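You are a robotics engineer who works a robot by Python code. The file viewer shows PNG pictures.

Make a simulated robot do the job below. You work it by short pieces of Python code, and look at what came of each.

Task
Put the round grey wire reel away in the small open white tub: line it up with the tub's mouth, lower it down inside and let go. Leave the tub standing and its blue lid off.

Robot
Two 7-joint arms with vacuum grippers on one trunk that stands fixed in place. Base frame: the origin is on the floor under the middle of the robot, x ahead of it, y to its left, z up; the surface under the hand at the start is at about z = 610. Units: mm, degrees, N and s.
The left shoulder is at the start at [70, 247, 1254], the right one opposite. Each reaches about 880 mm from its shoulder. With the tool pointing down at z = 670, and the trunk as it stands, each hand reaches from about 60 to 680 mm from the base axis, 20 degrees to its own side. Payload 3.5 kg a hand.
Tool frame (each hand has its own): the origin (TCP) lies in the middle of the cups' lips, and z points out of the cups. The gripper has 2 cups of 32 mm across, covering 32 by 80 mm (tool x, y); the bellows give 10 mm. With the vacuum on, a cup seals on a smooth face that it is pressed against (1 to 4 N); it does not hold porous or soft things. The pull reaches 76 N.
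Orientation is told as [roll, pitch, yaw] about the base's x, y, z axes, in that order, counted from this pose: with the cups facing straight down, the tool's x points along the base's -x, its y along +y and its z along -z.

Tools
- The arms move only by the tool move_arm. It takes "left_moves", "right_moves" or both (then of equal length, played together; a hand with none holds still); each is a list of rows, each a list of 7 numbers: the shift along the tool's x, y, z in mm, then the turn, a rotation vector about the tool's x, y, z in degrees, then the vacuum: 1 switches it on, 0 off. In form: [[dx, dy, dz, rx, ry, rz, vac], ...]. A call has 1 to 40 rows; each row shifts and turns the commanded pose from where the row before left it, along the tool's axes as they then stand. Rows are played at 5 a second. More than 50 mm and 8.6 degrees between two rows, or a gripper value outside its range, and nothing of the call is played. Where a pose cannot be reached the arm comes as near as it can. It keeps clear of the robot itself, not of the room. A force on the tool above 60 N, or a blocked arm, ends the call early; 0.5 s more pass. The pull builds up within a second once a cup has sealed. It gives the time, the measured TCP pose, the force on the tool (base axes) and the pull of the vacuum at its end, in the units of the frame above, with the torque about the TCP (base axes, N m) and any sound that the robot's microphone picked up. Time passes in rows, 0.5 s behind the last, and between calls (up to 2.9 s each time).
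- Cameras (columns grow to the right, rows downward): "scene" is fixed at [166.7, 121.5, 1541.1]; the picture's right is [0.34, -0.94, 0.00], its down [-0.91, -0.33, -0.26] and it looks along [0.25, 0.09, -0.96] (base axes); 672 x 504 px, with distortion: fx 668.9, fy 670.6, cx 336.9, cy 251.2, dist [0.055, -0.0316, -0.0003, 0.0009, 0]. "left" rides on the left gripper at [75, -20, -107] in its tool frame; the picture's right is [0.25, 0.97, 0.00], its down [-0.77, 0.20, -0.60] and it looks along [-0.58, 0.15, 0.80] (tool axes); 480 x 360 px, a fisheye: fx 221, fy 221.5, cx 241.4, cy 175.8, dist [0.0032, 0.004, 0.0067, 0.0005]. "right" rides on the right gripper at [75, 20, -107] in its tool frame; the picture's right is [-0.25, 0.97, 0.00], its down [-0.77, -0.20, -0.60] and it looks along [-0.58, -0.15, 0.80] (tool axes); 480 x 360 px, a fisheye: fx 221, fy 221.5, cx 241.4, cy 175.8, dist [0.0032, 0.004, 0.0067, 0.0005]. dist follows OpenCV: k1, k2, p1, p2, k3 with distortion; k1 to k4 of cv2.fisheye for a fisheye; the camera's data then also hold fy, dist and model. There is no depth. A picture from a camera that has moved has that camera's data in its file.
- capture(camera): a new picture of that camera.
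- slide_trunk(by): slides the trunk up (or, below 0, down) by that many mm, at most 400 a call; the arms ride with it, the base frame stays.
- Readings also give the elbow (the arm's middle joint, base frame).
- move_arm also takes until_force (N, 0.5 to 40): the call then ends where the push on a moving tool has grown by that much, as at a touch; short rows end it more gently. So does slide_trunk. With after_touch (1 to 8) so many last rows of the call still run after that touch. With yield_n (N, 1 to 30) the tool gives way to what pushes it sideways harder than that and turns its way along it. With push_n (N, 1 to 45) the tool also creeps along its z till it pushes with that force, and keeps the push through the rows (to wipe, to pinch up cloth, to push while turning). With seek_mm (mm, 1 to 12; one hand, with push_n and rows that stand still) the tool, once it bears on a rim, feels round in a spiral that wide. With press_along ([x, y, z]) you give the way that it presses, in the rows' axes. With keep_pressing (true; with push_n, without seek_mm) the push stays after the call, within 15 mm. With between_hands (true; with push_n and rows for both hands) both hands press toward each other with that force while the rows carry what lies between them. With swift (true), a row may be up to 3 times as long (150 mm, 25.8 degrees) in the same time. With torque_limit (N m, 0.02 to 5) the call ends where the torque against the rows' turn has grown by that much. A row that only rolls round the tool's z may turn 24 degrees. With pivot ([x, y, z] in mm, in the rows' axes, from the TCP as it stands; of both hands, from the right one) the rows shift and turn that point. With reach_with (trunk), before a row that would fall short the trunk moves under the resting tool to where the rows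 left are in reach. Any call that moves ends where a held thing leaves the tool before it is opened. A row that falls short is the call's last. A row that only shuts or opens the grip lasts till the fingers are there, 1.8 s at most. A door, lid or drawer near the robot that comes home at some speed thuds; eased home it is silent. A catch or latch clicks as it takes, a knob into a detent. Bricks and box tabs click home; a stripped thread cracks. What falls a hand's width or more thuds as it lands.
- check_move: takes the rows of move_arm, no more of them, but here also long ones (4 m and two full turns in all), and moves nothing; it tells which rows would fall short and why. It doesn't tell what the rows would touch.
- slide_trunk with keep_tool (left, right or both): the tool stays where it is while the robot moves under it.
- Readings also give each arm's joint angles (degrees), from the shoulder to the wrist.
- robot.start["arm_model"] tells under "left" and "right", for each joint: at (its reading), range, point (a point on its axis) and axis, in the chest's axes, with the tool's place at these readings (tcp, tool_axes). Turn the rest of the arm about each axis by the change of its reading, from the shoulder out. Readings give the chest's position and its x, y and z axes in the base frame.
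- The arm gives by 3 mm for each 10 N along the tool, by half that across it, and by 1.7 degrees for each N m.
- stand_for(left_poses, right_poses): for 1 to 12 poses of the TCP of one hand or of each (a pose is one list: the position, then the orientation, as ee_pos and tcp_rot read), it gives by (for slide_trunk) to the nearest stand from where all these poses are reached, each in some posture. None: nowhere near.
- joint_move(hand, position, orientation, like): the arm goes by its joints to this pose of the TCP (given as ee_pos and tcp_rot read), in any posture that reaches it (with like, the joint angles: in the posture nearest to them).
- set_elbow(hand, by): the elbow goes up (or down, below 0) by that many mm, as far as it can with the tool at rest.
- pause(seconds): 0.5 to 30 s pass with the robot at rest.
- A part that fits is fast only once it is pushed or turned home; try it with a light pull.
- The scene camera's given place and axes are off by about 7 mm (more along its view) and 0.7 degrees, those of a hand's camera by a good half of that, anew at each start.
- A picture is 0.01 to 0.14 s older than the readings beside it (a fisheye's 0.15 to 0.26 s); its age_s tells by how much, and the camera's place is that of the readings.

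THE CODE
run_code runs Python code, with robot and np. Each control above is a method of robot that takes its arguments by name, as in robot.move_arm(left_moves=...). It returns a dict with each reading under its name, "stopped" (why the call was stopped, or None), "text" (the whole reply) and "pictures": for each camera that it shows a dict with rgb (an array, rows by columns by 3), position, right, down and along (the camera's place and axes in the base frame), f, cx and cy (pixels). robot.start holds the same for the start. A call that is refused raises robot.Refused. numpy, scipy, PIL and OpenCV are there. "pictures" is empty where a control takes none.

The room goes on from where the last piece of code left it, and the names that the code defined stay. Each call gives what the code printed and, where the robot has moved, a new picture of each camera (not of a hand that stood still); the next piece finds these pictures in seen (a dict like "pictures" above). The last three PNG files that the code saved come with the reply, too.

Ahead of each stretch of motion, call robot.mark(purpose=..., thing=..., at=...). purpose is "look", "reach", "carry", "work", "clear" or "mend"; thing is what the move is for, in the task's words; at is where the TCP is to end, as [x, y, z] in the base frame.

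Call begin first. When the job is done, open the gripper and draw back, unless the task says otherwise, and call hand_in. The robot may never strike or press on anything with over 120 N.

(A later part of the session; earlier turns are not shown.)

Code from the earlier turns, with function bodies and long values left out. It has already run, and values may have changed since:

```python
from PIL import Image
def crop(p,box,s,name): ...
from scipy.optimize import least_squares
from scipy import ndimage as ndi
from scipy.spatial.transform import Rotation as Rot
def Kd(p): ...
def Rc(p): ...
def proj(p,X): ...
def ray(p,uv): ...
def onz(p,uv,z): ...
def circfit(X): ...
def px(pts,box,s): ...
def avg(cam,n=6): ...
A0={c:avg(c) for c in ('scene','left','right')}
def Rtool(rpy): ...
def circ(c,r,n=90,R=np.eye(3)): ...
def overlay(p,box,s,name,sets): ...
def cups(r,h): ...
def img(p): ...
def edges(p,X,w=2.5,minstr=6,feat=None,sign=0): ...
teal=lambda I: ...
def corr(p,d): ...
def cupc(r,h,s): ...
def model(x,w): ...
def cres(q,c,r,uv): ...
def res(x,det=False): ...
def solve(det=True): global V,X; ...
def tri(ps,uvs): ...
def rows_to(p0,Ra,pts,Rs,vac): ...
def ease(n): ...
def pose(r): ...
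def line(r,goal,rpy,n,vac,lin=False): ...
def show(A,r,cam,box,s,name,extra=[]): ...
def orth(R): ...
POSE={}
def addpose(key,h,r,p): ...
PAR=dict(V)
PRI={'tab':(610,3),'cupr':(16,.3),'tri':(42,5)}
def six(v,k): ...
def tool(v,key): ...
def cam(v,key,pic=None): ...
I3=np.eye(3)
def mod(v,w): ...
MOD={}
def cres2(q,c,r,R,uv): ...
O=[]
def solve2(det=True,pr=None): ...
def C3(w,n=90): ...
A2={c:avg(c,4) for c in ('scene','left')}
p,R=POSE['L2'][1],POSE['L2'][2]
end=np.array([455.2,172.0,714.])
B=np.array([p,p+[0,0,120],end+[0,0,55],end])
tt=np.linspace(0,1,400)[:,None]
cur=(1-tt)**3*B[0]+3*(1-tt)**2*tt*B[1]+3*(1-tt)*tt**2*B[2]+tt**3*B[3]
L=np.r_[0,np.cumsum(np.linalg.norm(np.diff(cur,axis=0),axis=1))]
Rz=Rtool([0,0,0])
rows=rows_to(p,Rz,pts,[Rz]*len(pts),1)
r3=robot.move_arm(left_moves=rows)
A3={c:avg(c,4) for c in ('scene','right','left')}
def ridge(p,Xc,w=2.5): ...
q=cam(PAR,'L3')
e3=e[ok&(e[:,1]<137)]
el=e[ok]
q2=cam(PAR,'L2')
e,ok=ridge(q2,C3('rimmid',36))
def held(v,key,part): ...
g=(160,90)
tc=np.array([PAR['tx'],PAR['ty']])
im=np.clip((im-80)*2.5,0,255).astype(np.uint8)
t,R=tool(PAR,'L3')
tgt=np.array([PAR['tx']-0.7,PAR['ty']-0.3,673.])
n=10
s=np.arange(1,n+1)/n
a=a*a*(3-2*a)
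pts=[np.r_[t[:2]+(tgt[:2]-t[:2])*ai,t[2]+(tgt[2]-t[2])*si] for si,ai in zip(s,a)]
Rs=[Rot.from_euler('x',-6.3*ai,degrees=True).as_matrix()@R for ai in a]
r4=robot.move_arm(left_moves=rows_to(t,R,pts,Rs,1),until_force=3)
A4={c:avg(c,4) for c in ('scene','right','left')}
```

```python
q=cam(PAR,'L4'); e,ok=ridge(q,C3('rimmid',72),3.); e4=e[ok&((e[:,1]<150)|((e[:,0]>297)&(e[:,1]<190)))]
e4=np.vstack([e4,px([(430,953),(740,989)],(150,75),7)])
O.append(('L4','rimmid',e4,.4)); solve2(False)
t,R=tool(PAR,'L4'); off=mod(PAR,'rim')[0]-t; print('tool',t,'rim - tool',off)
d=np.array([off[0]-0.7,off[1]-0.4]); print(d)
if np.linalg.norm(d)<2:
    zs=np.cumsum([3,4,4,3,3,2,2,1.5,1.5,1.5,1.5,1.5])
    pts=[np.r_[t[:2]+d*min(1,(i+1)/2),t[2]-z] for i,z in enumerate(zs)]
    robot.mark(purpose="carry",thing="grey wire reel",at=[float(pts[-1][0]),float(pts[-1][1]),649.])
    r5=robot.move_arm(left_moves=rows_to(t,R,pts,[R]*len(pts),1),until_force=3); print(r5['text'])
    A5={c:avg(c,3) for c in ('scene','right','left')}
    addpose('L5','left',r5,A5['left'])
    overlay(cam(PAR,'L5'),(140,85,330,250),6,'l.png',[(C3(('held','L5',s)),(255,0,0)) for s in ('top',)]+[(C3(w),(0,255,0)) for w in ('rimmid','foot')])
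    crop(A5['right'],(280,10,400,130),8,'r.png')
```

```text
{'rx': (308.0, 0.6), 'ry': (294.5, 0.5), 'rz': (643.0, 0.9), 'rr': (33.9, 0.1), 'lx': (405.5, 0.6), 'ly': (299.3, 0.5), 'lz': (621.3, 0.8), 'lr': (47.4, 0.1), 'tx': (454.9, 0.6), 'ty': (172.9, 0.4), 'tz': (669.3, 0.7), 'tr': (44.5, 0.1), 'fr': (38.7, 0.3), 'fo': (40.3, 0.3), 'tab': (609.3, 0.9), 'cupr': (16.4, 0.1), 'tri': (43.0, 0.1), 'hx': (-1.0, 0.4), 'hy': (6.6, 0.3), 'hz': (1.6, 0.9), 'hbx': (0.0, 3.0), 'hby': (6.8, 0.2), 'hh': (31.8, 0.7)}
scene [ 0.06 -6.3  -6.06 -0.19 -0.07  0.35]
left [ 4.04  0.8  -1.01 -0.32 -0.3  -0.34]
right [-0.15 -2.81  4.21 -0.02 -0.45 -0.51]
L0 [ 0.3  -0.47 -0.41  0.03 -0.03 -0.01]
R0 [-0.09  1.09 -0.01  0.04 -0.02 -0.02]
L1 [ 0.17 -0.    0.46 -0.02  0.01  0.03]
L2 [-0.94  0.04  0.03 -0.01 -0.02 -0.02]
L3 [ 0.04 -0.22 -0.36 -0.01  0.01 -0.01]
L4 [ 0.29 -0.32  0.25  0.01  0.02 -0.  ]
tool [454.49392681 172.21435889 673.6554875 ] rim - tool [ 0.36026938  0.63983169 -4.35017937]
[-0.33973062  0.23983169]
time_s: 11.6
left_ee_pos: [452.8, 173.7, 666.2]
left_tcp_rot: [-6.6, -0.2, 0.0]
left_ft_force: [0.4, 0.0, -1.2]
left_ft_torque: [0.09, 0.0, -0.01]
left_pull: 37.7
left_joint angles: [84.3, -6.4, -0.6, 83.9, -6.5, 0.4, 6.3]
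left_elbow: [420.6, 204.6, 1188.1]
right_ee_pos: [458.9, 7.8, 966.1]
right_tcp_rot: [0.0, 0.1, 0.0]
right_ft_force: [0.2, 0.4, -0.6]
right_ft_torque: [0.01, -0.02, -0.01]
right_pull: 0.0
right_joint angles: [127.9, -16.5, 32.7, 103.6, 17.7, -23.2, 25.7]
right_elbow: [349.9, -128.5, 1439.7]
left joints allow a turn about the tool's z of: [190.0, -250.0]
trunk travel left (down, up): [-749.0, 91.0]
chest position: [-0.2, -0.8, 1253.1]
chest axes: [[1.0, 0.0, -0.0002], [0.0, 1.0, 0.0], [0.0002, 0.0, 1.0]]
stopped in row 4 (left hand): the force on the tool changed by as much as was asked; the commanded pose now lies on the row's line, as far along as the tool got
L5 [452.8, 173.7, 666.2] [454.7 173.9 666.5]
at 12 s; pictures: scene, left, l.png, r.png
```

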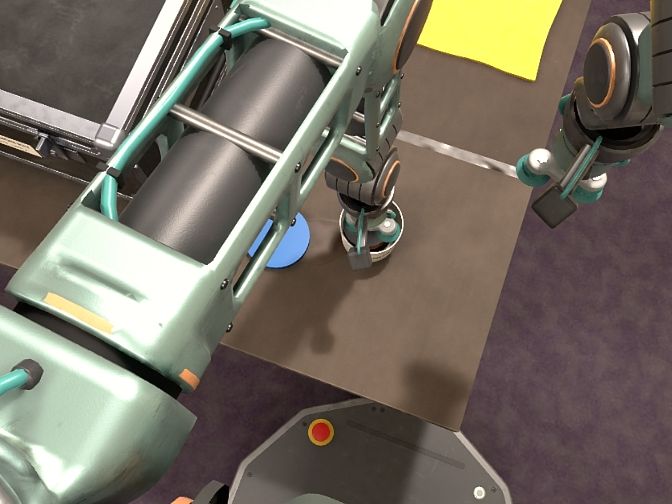

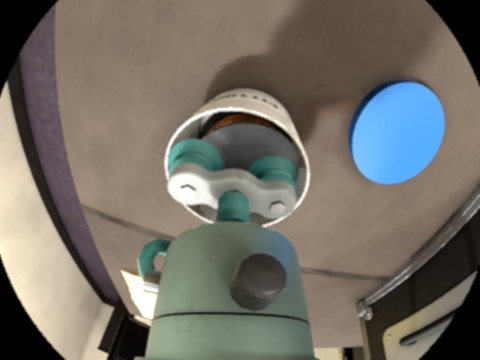

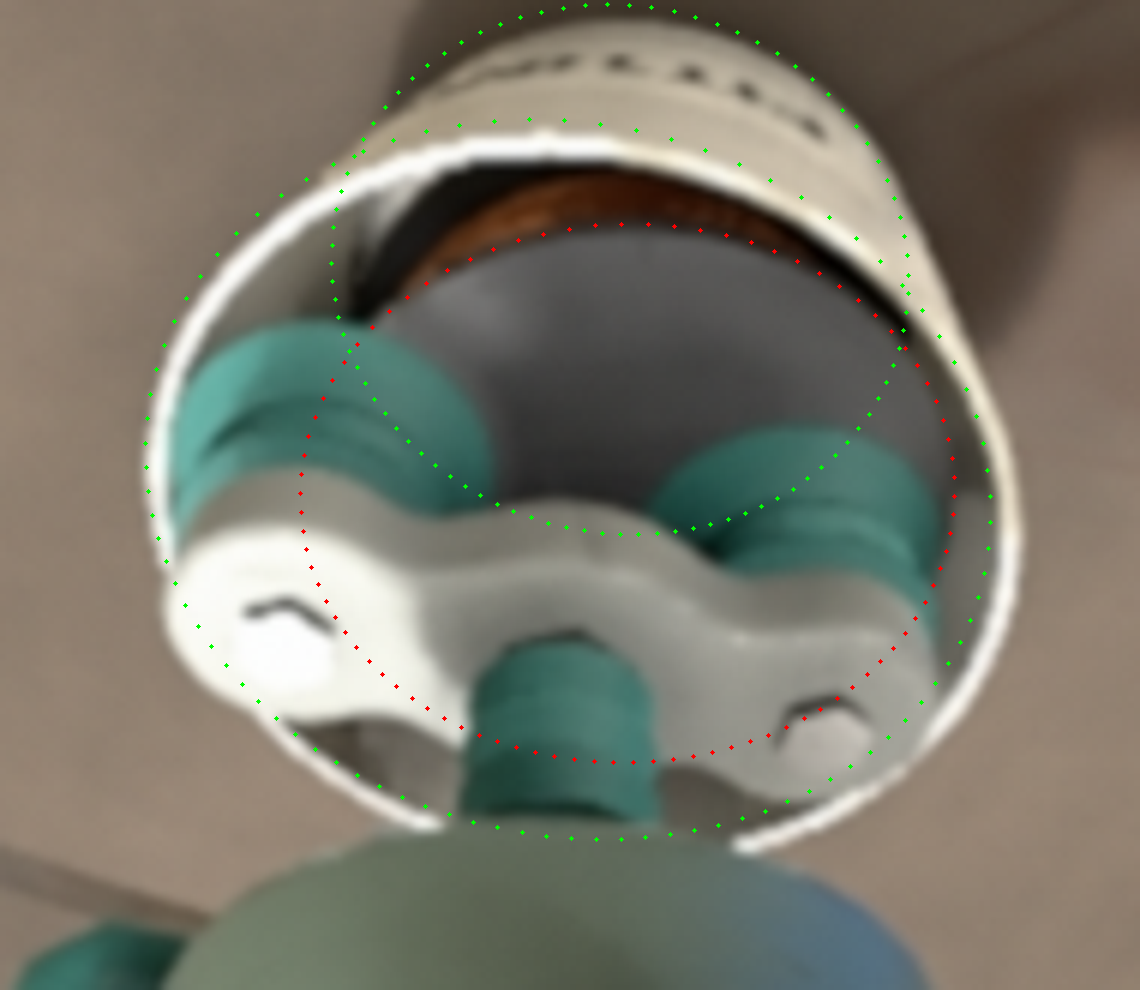

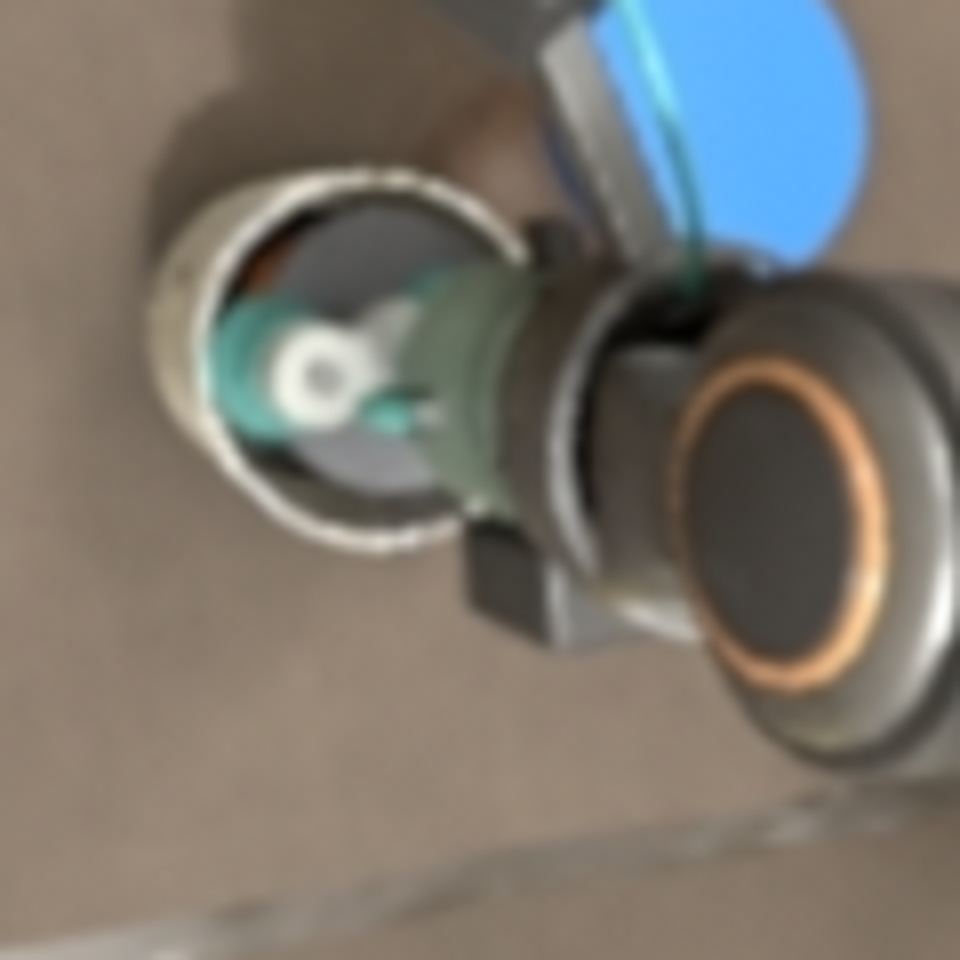

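```python
# tool pose from the (unmoved) lid, then the tub's pose from three cameras
fb=lambda I:(I[...,2]/255)**(1/2.2)*255
for k in ('L4','L5'):
    e,ok=edges(cam(PAR,k),C3('lid',36),w=4,sign=-1,feat=fb); m=ok&(e[:,1]>e[:,1].mean()-10); O.append((k,'lid',e[m],.7))
solve2(False)
def tubfit(A,key,g0):
    Q=[cam(PAR,key),cam(PAR,'R0',A['right']),cam(PAR,'scene',A['scene'])]; x=np.r_[g0,0,0]
    for it in range(3):
        Rr=Rot.from_rotvec(np.radians([x[3],x[4],0])).as_matrix()
        Es=[]
        for q in Q:
            e,ok=ridge(q,circ(mod(PAR,'rim')[0]+x[:3],PAR['tri'],72,Rr),3 if it==0 else 2); Es.append(e[ok])
        f=lambda x:np.concatenate([cres2(q,mod(PAR,'rim')[0]+x[:3],PAR['tri'],Rot.from_rotvec(np.radians([x[3],x[4],0])).as_matrix(),e) for q,e in zip(Q,Es)])
        x=least_squares(f,x,loss='cauchy',f_scale=.4).x
    print(key,'tub shift, tilt',x.round(2),[len(e) for e in Es],np.median(abs(f(x))).round(2),'tool',tool(PAR,key)[0].round(1))
    for q,e in zip(Q,Es):
        print('   single',least_squares(lambda y:cres2(q,mod(PAR,'rim')[0]+[y[0],y[1],0],PAR['tri'],I3,e),[0,0],loss='cauchy',f_scale=.4).x.round(2))
    return x
tubfit(A4,'L4',[0,0,0]); x5=tubfit(A5,'L5',[1,1,0])
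def side(ps,box,s,name):
    Image.fromarray(np.hstack([np.array(Image.fromarray(p['rgb']).crop(box).resize(((box[2]-box[0])*s,(box[3]-box[1])*s),Image.BICUBIC)) for p in ps])).save(name)
B5={c:avg(c,3) for c in ('scene','right','left')}
side([A4['scene'],A5['scene'],B5['scene']],(330,190,415,280),7,'s.png')
side([A4['right'],A5['right'],B5['right']],(290,20,360,90),8,'r.png')
crop(B5['left'],(155,120,235,210),12,'l.png')
```

```text
{'rx': (308.3, 0.5), 'ry': (294.5, 0.4), 'rz': (643.1, 0.9), 'rr': (33.9, 0.1), 'lx': (405.8, 0.6), 'ly': (299.2, 0.5), 'lz': (621.3, 0.8), 'lr': (47.5, 0.1), 'tx': (455.1, 0.5), 'ty': (172.9, 0.4), 'tz': (669.6, 0.7), 'tr': (44.5, 0.1), 'fr': (38.8, 0.3), 'fo': (40.2, 0.3), 'tab': (609.5, 0.9), 'cupr': (16.4, 0.1), 'tri': (43.0, 0.1), 'hx': (-1.1, 0.4), 'hy': (6.6, 0.3), 'hz': (1.6, 0.9), 'hbx': (-0.0, 3.0), 'hby': (6.8, 0.2), 'hh': (31.7, 0.7)}
scene [-0.44 -5.97 -5.94 -0.23 -0.1   0.37]
left [ 4.06  0.7  -1.   -0.27 -0.28 -0.32]
right [-0.16 -2.9   4.21  0.02 -0.46 -0.5 ]
L0 [ 0.22 -0.42 -0.36  0.03 -0.03 -0.  ]
R0 [-0.02  1.28  0.03  0.04 -0.02 -0.01]
L1 [ 0.37 -0.    0.59 -0.02  0.01  0.04]
L2 [-0.84  0.11  0.21 -0.01 -0.02 -0.01]
L3 [ 0.16 -0.17 -0.23 -0.03  0.   -0.02]
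L4 [ 0.37 -0.24  0.77  0.08  0.03 -0.01]
L5 [-0.45 -0.35 -1.22 -0.03 -0.    0.01]
L4 tub shift, tilt [ 0.01 -0.03  0.16  0.12 -0.25] [43, 53, 43] 0.2 tool [454.6 172.3 674.2]
   single [0.   0.01]
   single [-0.21 -0.26]
   single [1.24 0.11]
L5 tub shift, tilt [ 0.23  1.69  0.56  0.42 -0.12] [54, 54, 44] 0.16 tool [453.3 173.4 665.1]
   single [0.44 1.88]
   single [-0.17  1.18]
   single [0.37 1.43]
at 12 s; pictures: s.png, r.png, l.png
```

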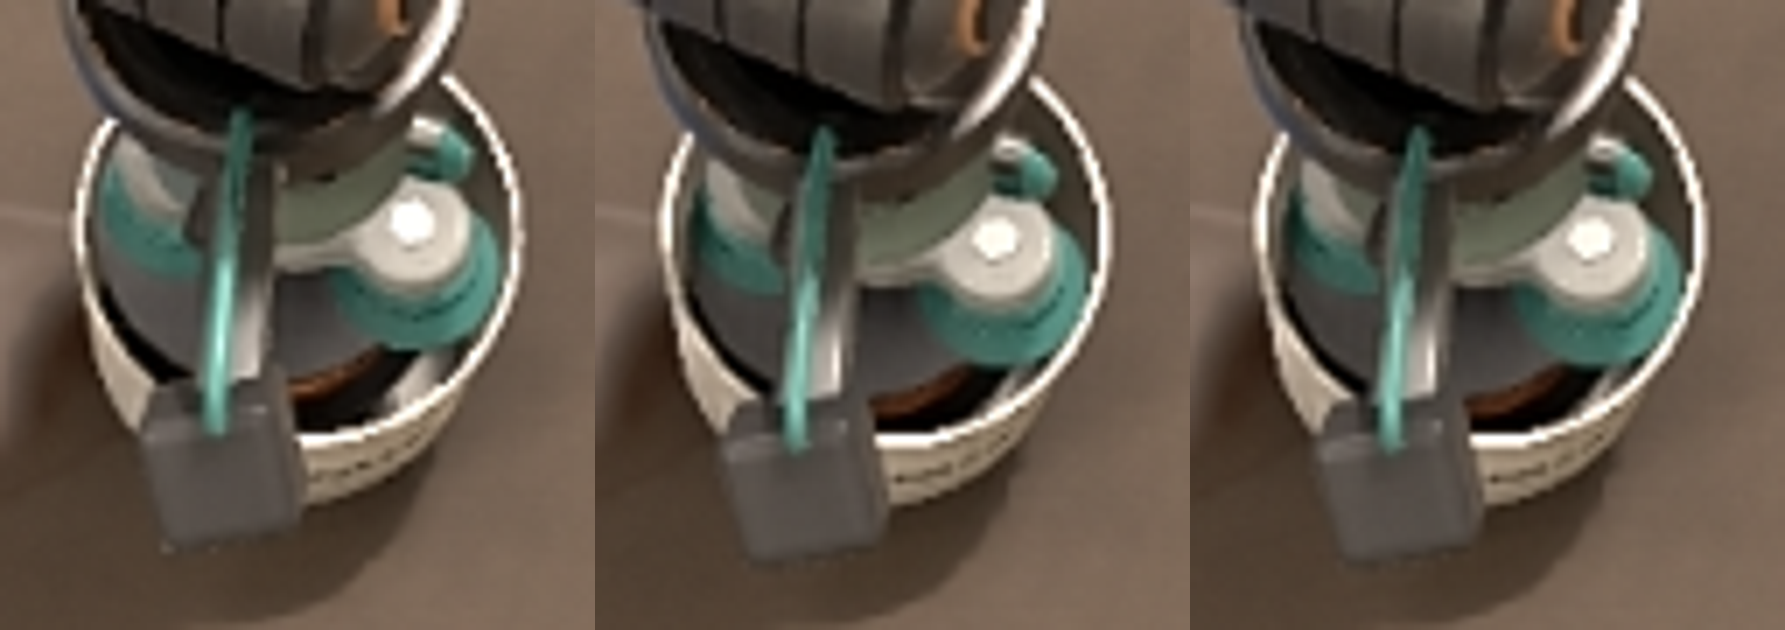

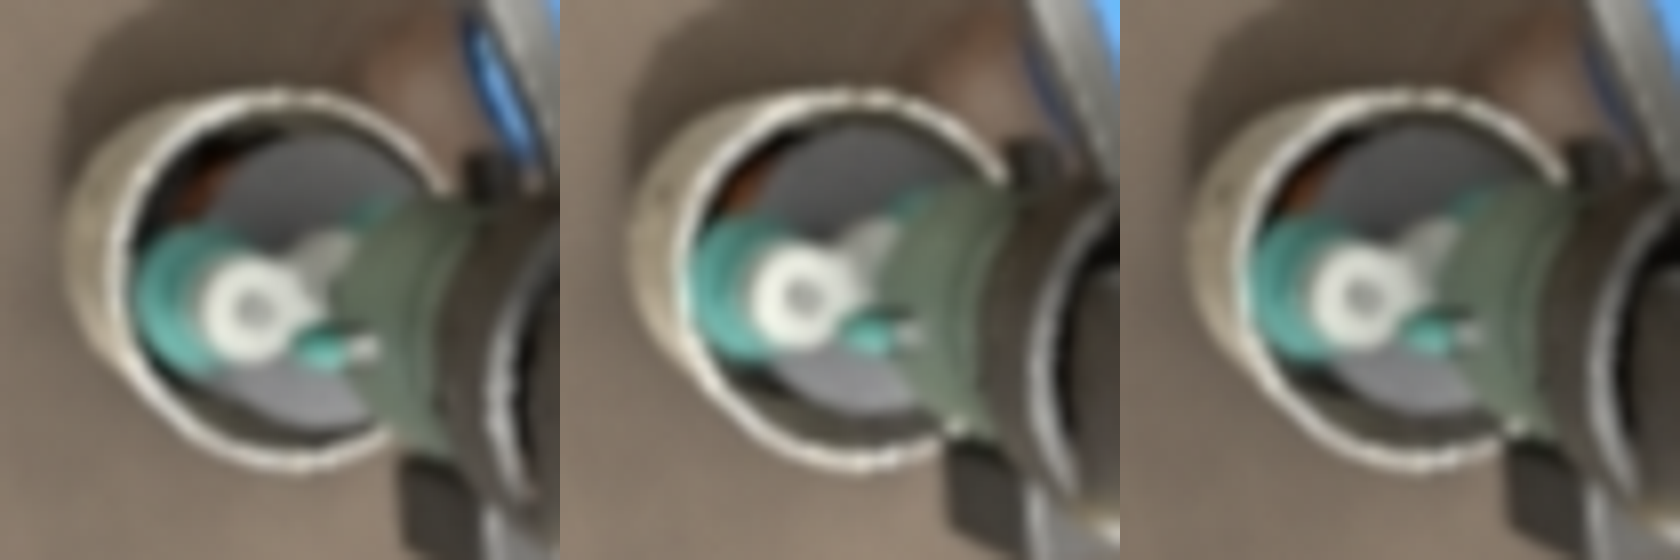

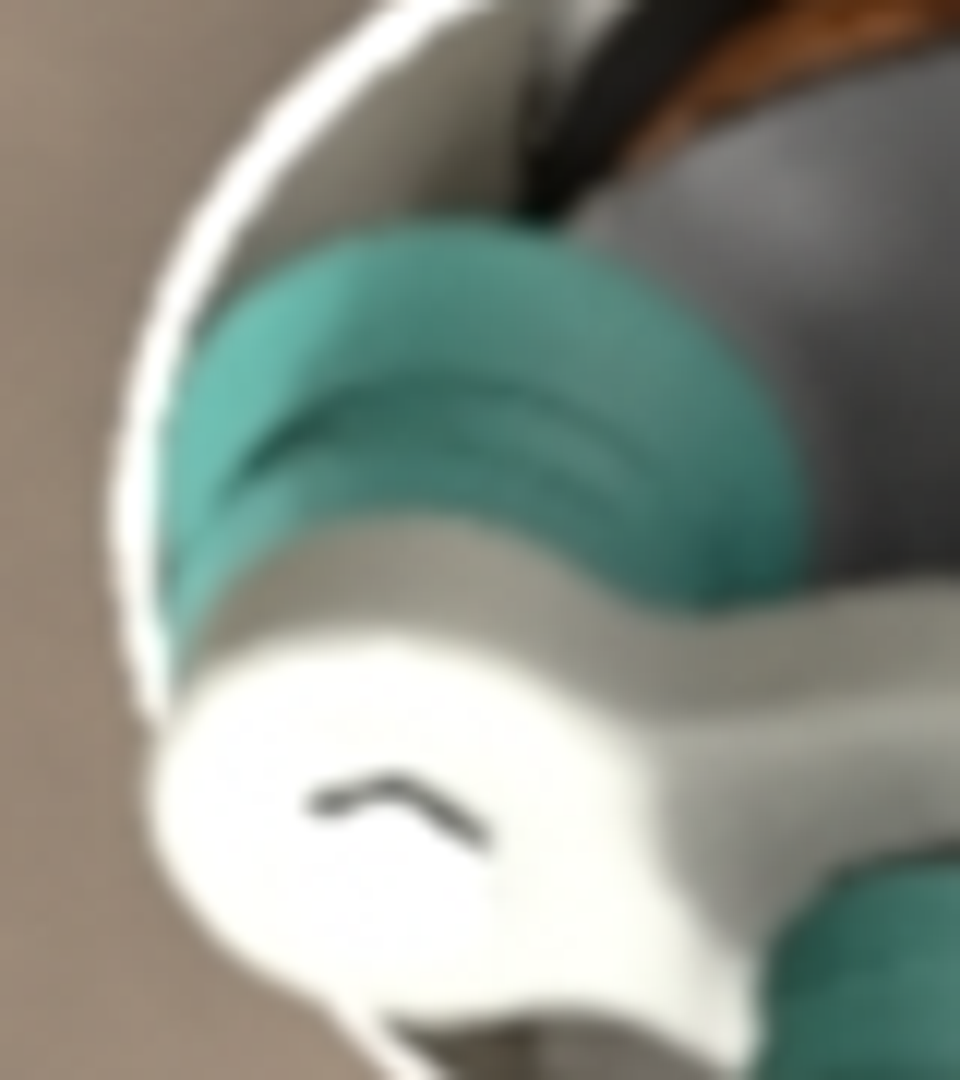

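```python
r6=robot.pause(seconds=1.0); print({k:r6[k] for k in r6 if k.startswith('left_')}); print(r6['right_ft_force'],r6['right_ft_torque'])
q=cam(PAR,'L5')
for k,A in (('L3',A3),('L4',A4),('L5',B5)):
    q=cam(PAR,k,A['left']); t,R=tool(PAR,k)
    e,ok=edges(q,C3(('held',k,'top'),72),w=3,minstr=2); m=ok&(e[:,0]>215)&(e[:,0]<275)&(e[:,1]<140)
    print(k,'reel edge residual px',cres2(q,*mod(PAR,('held',k,'top')),e[m]).round(1))
side([A3['left'],A4['left'],B5['left']],(255,120,320,215),9,'l.png')
```

```text
{'left_ee_pos': [452.8, 173.7, 666.3], 'left_tcp_rot': [-6.6, -0.2, 0.0], 'left_ft_force': [-1.0, 0.1, -0.7], 'left_mean force': [0.02, 0.11, -1.12], 'left_ft_torque': [0.05, -0.03, -0.02], 'left_pull': 37.9, 'left_joint angles': [84.4, -6.4, -0.6, 83.9, -6.5, 0.4, 6.3], 'left_elbow': [418.1, 208.2, 1187.1]}
[-0.7, -0.1, 0.5] [-0.01, -0.01, -0.01]
L3 reel edge residual px [ 1.9  1.   0.3  0.3  0.8  0.9 -0.2  0.4  0.4  1.1  2.1]
L4 reel edge residual px [-1.2 -1.2 -0.7 -1.6 -1.6  0.6 -1.1 -1.6 -1.6 -1.4  0.6]
L5 reel edge residual px [-1.3 -1.3 -1.  -0.9 -1.5 -1.6  1.1 -1.4 -1.5 -1.5 -1.5 -1.4]
at 13 s; pictures: scene, l.png
```

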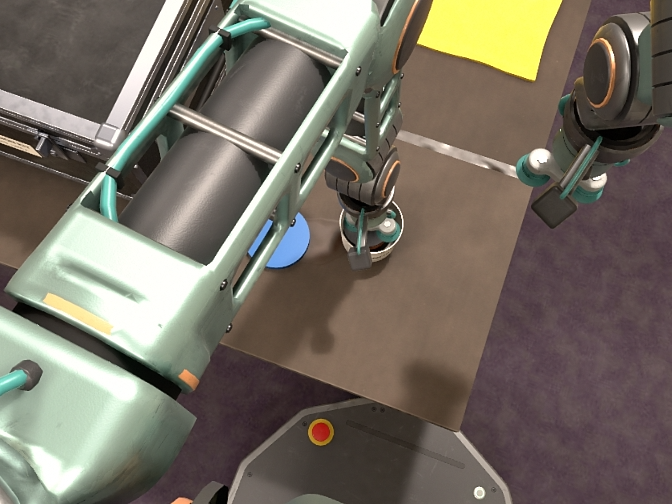

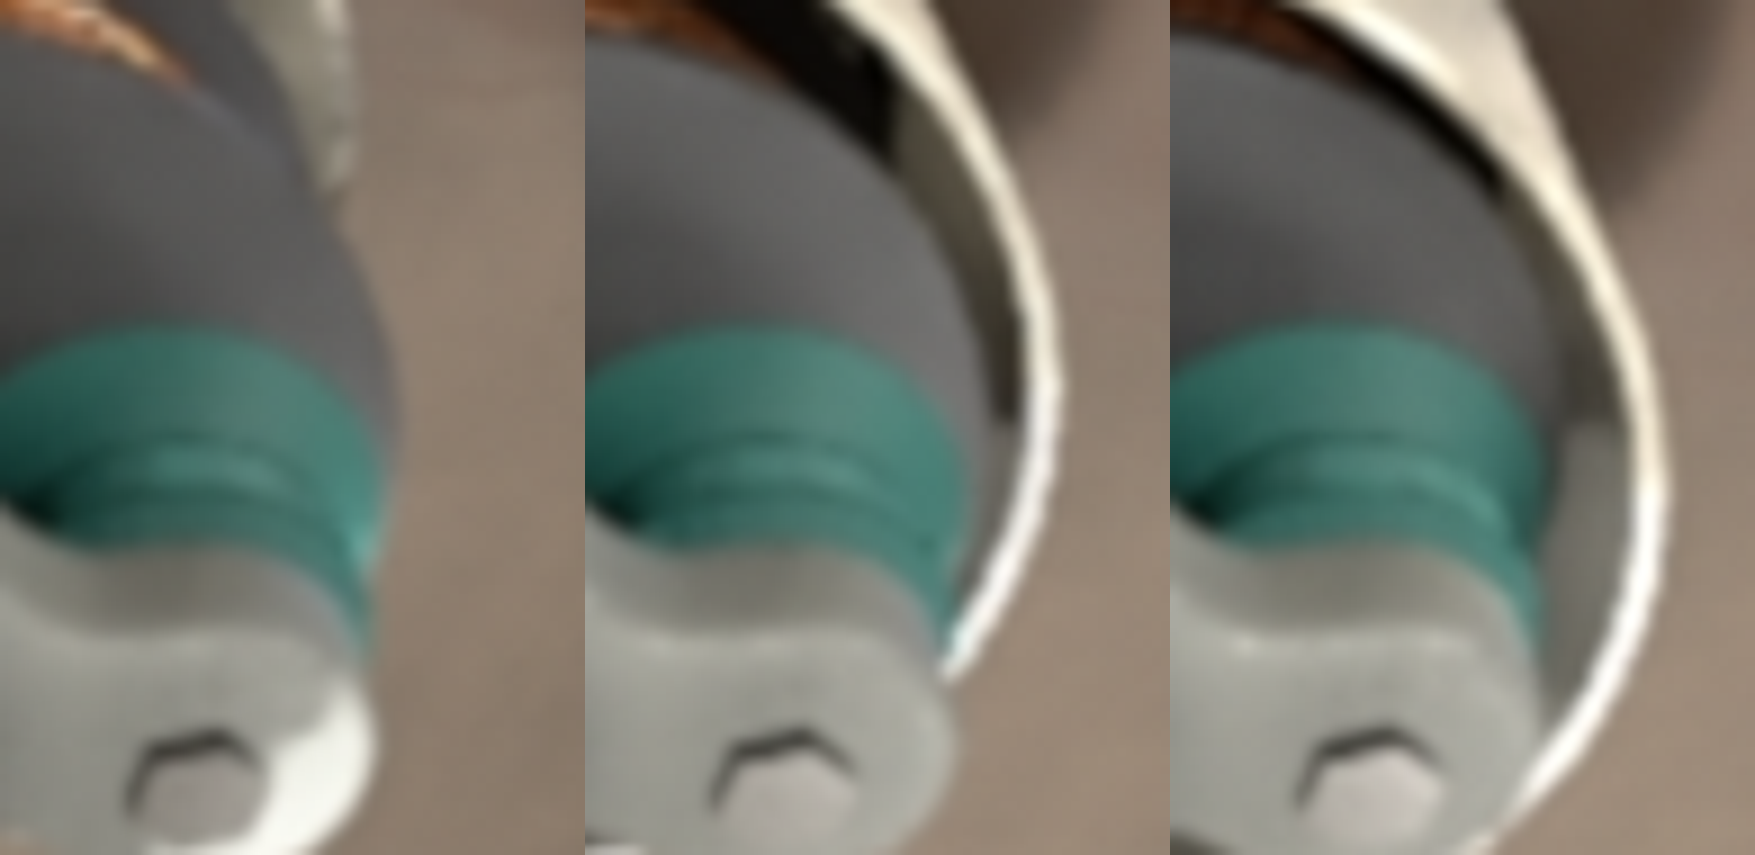

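```python
t,R=tool(PAR,'L5')
zs=np.cumsum([1.5]*11)
pts=[t+[0.6*min(1,(i+1)/3),0.3*min(1,(i+1)/3),-z] for i,z in enumerate(zs)]
robot.mark(purpose="carry",thing="grey wire reel",at=[float(v) for v in pts[-1]])
r7=robot.move_arm(left_moves=rows_to(t,R,pts,[R]*len(pts),1),until_force=8); print(r7['text'])
A7={c:avg(c,3) for c in ('scene','right','left')}
addpose('L7','left',r7,A7['left'])
e,ok=edges(cam(PAR,'L7'),C3('lid',36),w=4,sign=-1,feat=fb); m=ok&(e[:,1]>e[:,1].mean()-10); O.append(('L7','lid',e[m],.7)); solve2(False)
x7=tubfit(A7,'L7',x5[:3])
side([A4['scene'],B5['scene'],A7['scene']],(330,190,415,280),7,'s.png')
side([A4['right'],B5['right'],A7['right']],(290,20,360,90),8,'r.png')
crop(A7['left'],(135,85,335,260),6,'l.png')
```

```text
time_s: 13.8
left_ee_pos: [454.0, 173.3, 664.6]
left_tcp_rot: [-6.9, -0.1, 0.0]
left_ft_force: [-0.1, -0.2, -0.6]
left_ft_torque: [0.06, 0.0, -0.01]
left_pull: 37.7
left_joint angles: [84.1, -6.2, -0.6, 83.5, -6.8, 0.2, 6.1]
left_elbow: [419.4, 207.1, 1185.9]
right_ee_pos: [458.7, 7.8, 966.3]
right_tcp_rot: [0.0, 0.1, 0.0]
right_ft_force: [0.0, 0.0, -0.3]
right_ft_torque: [0.01, 0.03, 0.0]
right_pull: 0.0
right_joint angles: [127.9, -16.5, 32.7, 103.6, 17.7, -23.2, 25.7]
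right_elbow: [349.9, -128.5, 1439.7]
left joints allow a turn about the tool's z of: [200.0, -250.0]
trunk travel left (down, up): [-750.0, 90.0]
chest position: [-0.4, -0.8, 1253.1]
chest axes: [[1.0, 0.0, 0.0001], [0.0, 1.0, 0.0], [-0.0001, 0.0, 1.0]]
stopped in row 4 (left hand): the force on the tool changed by as much as was asked; the commanded pose now lies on the row's line, as far along as the tool got
L7 [454.0, 173.3, 664.6] [454.9 173.9 665.2]
{'rx': (308.3, 0.5), 'ry': (294.5, 0.4), 'rz': (643.3, 0.9), 'rr': (33.9, 0.1), 'lx': (405.8, 0.5), 'ly': (299.3, 0.4), 'lz': (621.6, 0.7), 'lr': (47.5, 0.1), 'tx': (455.0, 0.5), 'ty': (173.0, 0.4), 'tz': (669.8, 0.7), 'tr': (44.4, 0.1), 'fr': (38.8, 0.3), 'fo': (40.2, 0.3), 'tab': (609.8, 0.9), 'cupr': (16.4, 0.1), 'tri': (43.0, 0.1), 'hx': (-1.0, 0.4), 'hy': (6.6, 0.3), 'hz': (1.6, 0.9), 'hbx': (0.0, 3.0), 'hby': (6.8, 0.2), 'hh': (31.7, 0.7)}
scene [-0.45 -5.85 -5.86 -0.24 -0.1   0.37]
left [ 4.1   0.67 -0.99 -0.26 -0.27 -0.31]
right [-0.19 -2.9   4.21  0.02 -0.47 -0.5 ]
L0 [ 0.19 -0.38 -0.38  0.04 -0.03 -0.  ]
R0 [-0.01  1.36  0.04  0.04 -0.02 -0.01]
L1 [ 0.43  0.03  0.7  -0.02  0.01  0.04]
L2 [-0.77  0.13  0.33 -0.01 -0.02 -0.01]
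L3 [ 0.14 -0.08 -0.01 -0.02  0.   -0.02]
L4 [ 0.37 -0.17  0.98  0.09  0.04 -0.01]
L5 [-0.45 -0.26 -0.98 -0.03 -0.    0.01]
L7 [-0.06 -0.36 -0.77 -0.03 -0.01  0.  ]
L7 tub shift, tilt [1.58 1.16 0.72 0.09 0.01] [54, 53, 47] 0.13 tool [454.4 173.3 664.1]
   single [1.84 1.29]
   single [1.21 0.86]
   single [1.85 1.02]
at 14 s; pictures: scene, s.png, r.png, l.png
```

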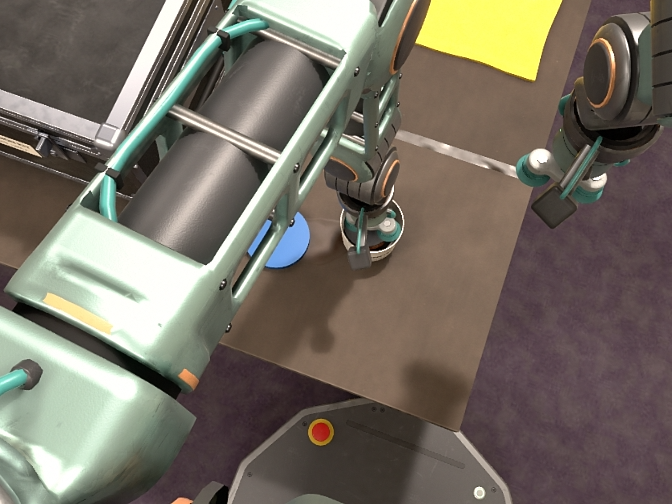

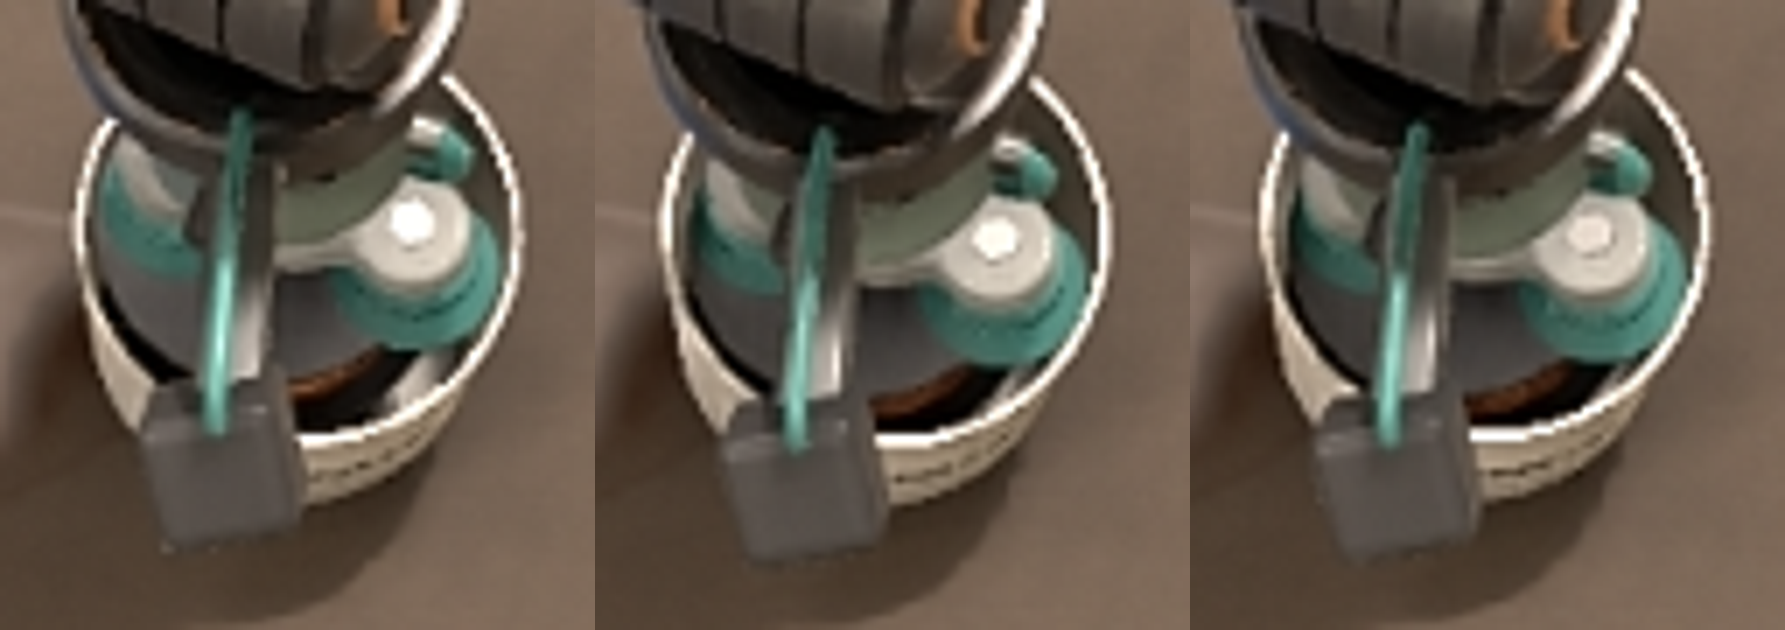

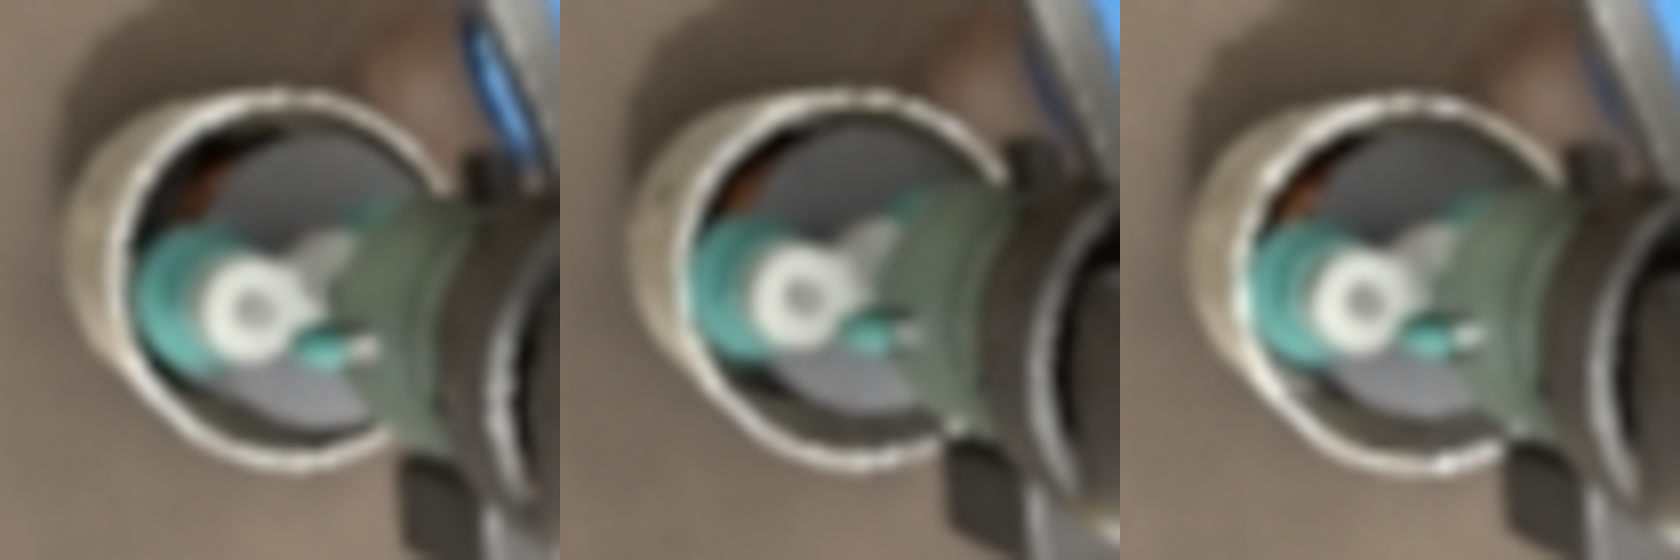

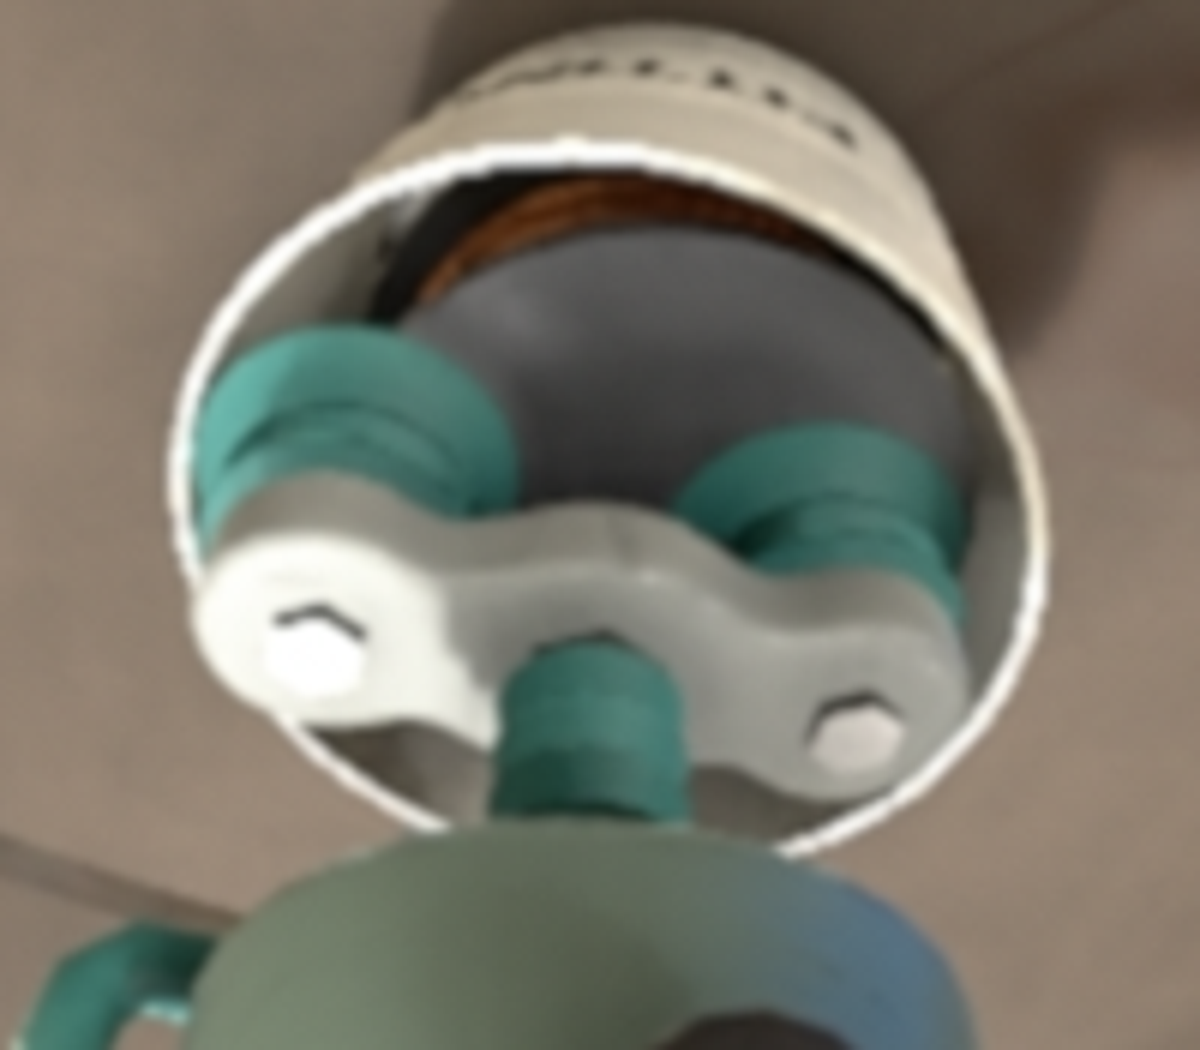

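```python
t,R=tool(PAR,'L7')
robot.mark(purpose="clear",thing="grey wire reel",at=[float(v) for v in t])
r8=robot.move_arm(left_moves=[[0,0,0,0,0,0,0]]*2); print(r8['text'])
A8={c:avg(c,3) for c in ('scene','right','left')}
addpose('L8','left',r8,A8['left'])
x8=tubfit(A8,'L8',x7[:3])
side([A7['scene'],A8['scene']],(330,190,415,280),7,'s.png')
crop(A8['left'],(135,85,335,260),6,'l.png')
```

```text
time_s: 14.5
left_ee_pos: [454.5, 173.8, 664.1]
left_tcp_rot: [-6.5, 0.0, -0.1]
left_ft_force: [-0.2, 0.1, -0.2]
left_mean force: [-0.32, 0.04, -0.31]
left_ft_torque: [0.01, 0.03, -0.03]
left_pull: 0.0
left_joint angles: [84.1, -6.4, -0.7, 83.3, -6.4, -0.2, 6.4]
left_elbow: [422.5, 207.2, 1187.1]
right_ee_pos: [459.0, 8.0, 966.2]
right_tcp_rot: [0.0, 0.1, 0.0]
right_ft_force: [-0.9, 0.0, 0.1]
right_mean force: [-0.33, -0.11, 0.05]
right_ft_torque: [0.03, 0.01, 0.01]
right_pull: 0.2
right_joint angles: [127.9, -16.5, 32.7, 103.6, 17.7, -23.2, 25.7]
right_elbow: [349.9, -128.5, 1439.7]
left joints allow a turn about the tool's z of: [200.0, -250.0]
trunk travel left (down, up): [-750.0, 90.0]
chest position: [-0.1, -0.6, 1253.1]
chest axes: [[1.0, 0.0, -0.0002], [0.0, 1.0, -0.0002], [0.0002, 0.0002, 1.0]]
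L8 [454.5, 173.8, 664.1] [454.6 173.5 664.2]
L8 tub shift, tilt [ 1.34  1.97  0.13 -0.09 -0.38] [50, 54, 44] 0.15 tool [454.5 173.6 664.2]
   single [1.34 2.04]
   single [1.17 1.34]
   single [1.54 1.83]
at 15 s; pictures: scene, left, s.png, l.png
```

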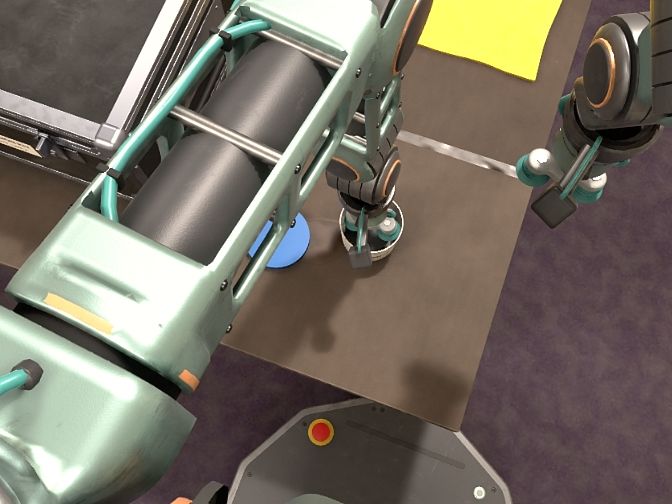

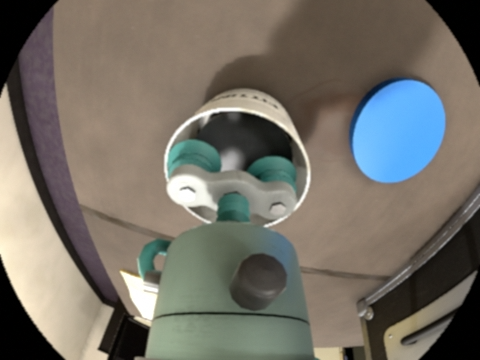

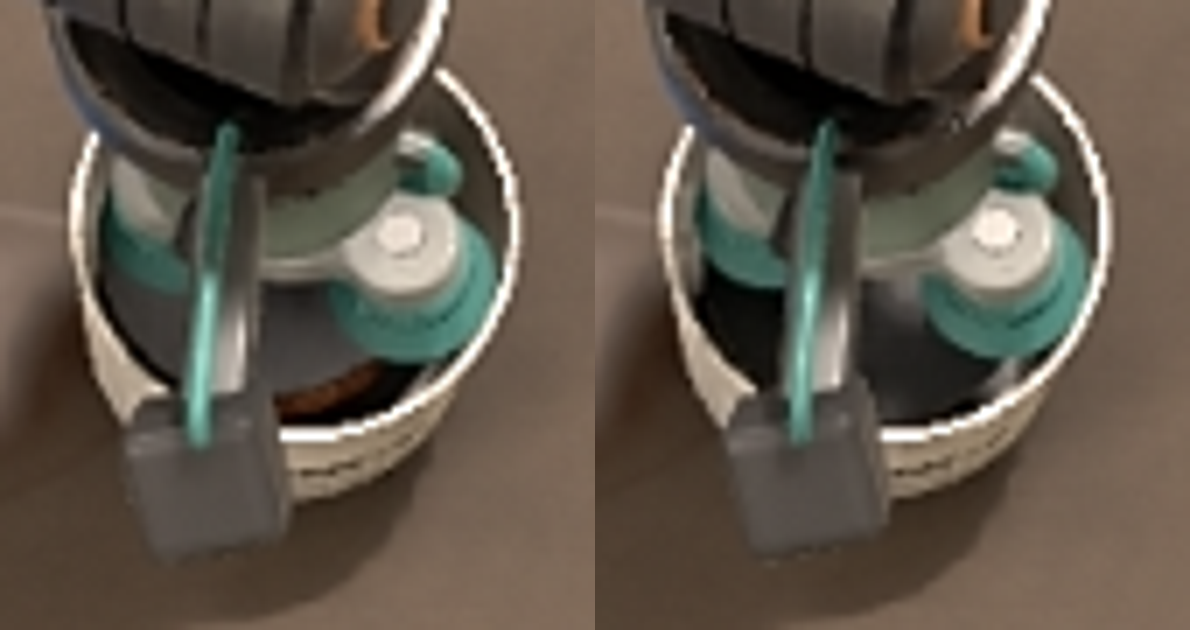

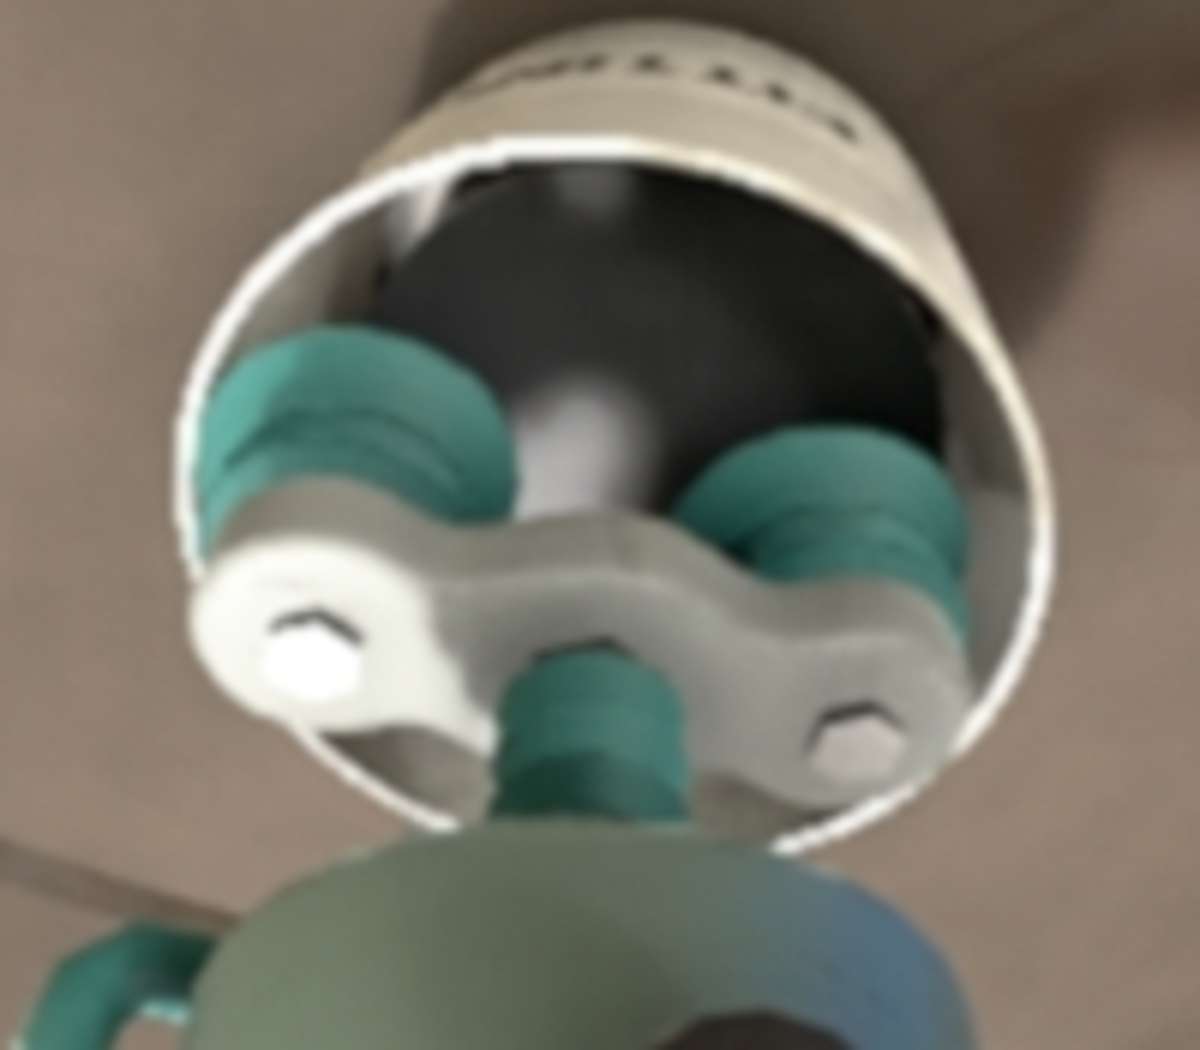

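```python
t,R=tool(PAR,'L8'); Rz=Rtool([0,0,0]); w=Rot.from_matrix(R.T@Rz).as_rotvec()
D=[(0.3,.4,3),(.6,1,9),(.6,2,19),(0,4,36),(0,10,60),(0,19,86),(0,28,110),(0,35,127),(0,38,135)]
a=[0,0,0,.15,.35,.6,.8,.95,1]
pts=[t+d for d in D]
robot.mark(purpose="clear",thing="small white tub",at=[float(v) for v in pts[-1]])
r9=robot.move_arm(left_moves=rows_to(t,R,pts,[R@Rot.from_rotvec(w*k).as_matrix() for k in a],0)); print(r9['text'])
A9={c:avg(c,3) for c in ('scene','right','left')}
addpose('L9','left',r9,A9['left'])
x9=tubfit(A9,'L9',x8[:3])
side([A0['scene'],A9['scene']],(230,185,415,330),4,'s.png')
crop(A9['left'],(140,20,270,150),8,'l.png')
crop(A9['right'],(290,20,360,90),12,'r.png')
```

```text
time_s: 16.7
left_ee_pos: [454.1, 210.7, 799.8]
left_tcp_rot: [0.2, 0.1, -0.2]
left_ft_force: [0.4, -0.2, 0.2]
left_ft_torque: [0.01, -0.01, -0.01]
left_pull: 0.0
left_joint angles: [106.4, -8.0, -1.5, 105.8, -3.6, -0.5, 7.1]
left_elbow: [419.1, 195.2, 1323.9]
right_ee_pos: [458.9, 8.1, 966.1]
right_tcp_rot: [0.0, 0.1, 0.0]
right_ft_force: [-0.2, -0.9, -0.3]
right_ft_torque: [0.02, -0.03, 0.04]
right_pull: 0.1
right_joint angles: [127.9, -16.5, 32.7, 103.6, 17.7, -23.2, 25.7]
right_elbow: [349.9, -128.5, 1439.7]
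left joints allow a turn about the tool's z of: [190.0, -190.0]
trunk travel left (down, up): [-750.0, 90.0]
chest position: [-0.2, -0.4, 1253.1]
chest axes: [[1.0, 0.0, -0.0002], [0.0, 1.0, -0.0003], [0.0002, 0.0003, 1.0]]
L9 [454.1, 210.7, 799.8] [454.5 210.4 800.6]
L9 tub shift, tilt [ 2.6   2.62 -2.7   1.59 -3.68] [65, 72, 51] 0.25 tool [454.3 210.5 800.2]
   single [2.58 3.74]
   single [1.66 1.5 ]
   single [1.48 1.92]
at 17 s; pictures: scene, left, s.png, l.png, r.png
```

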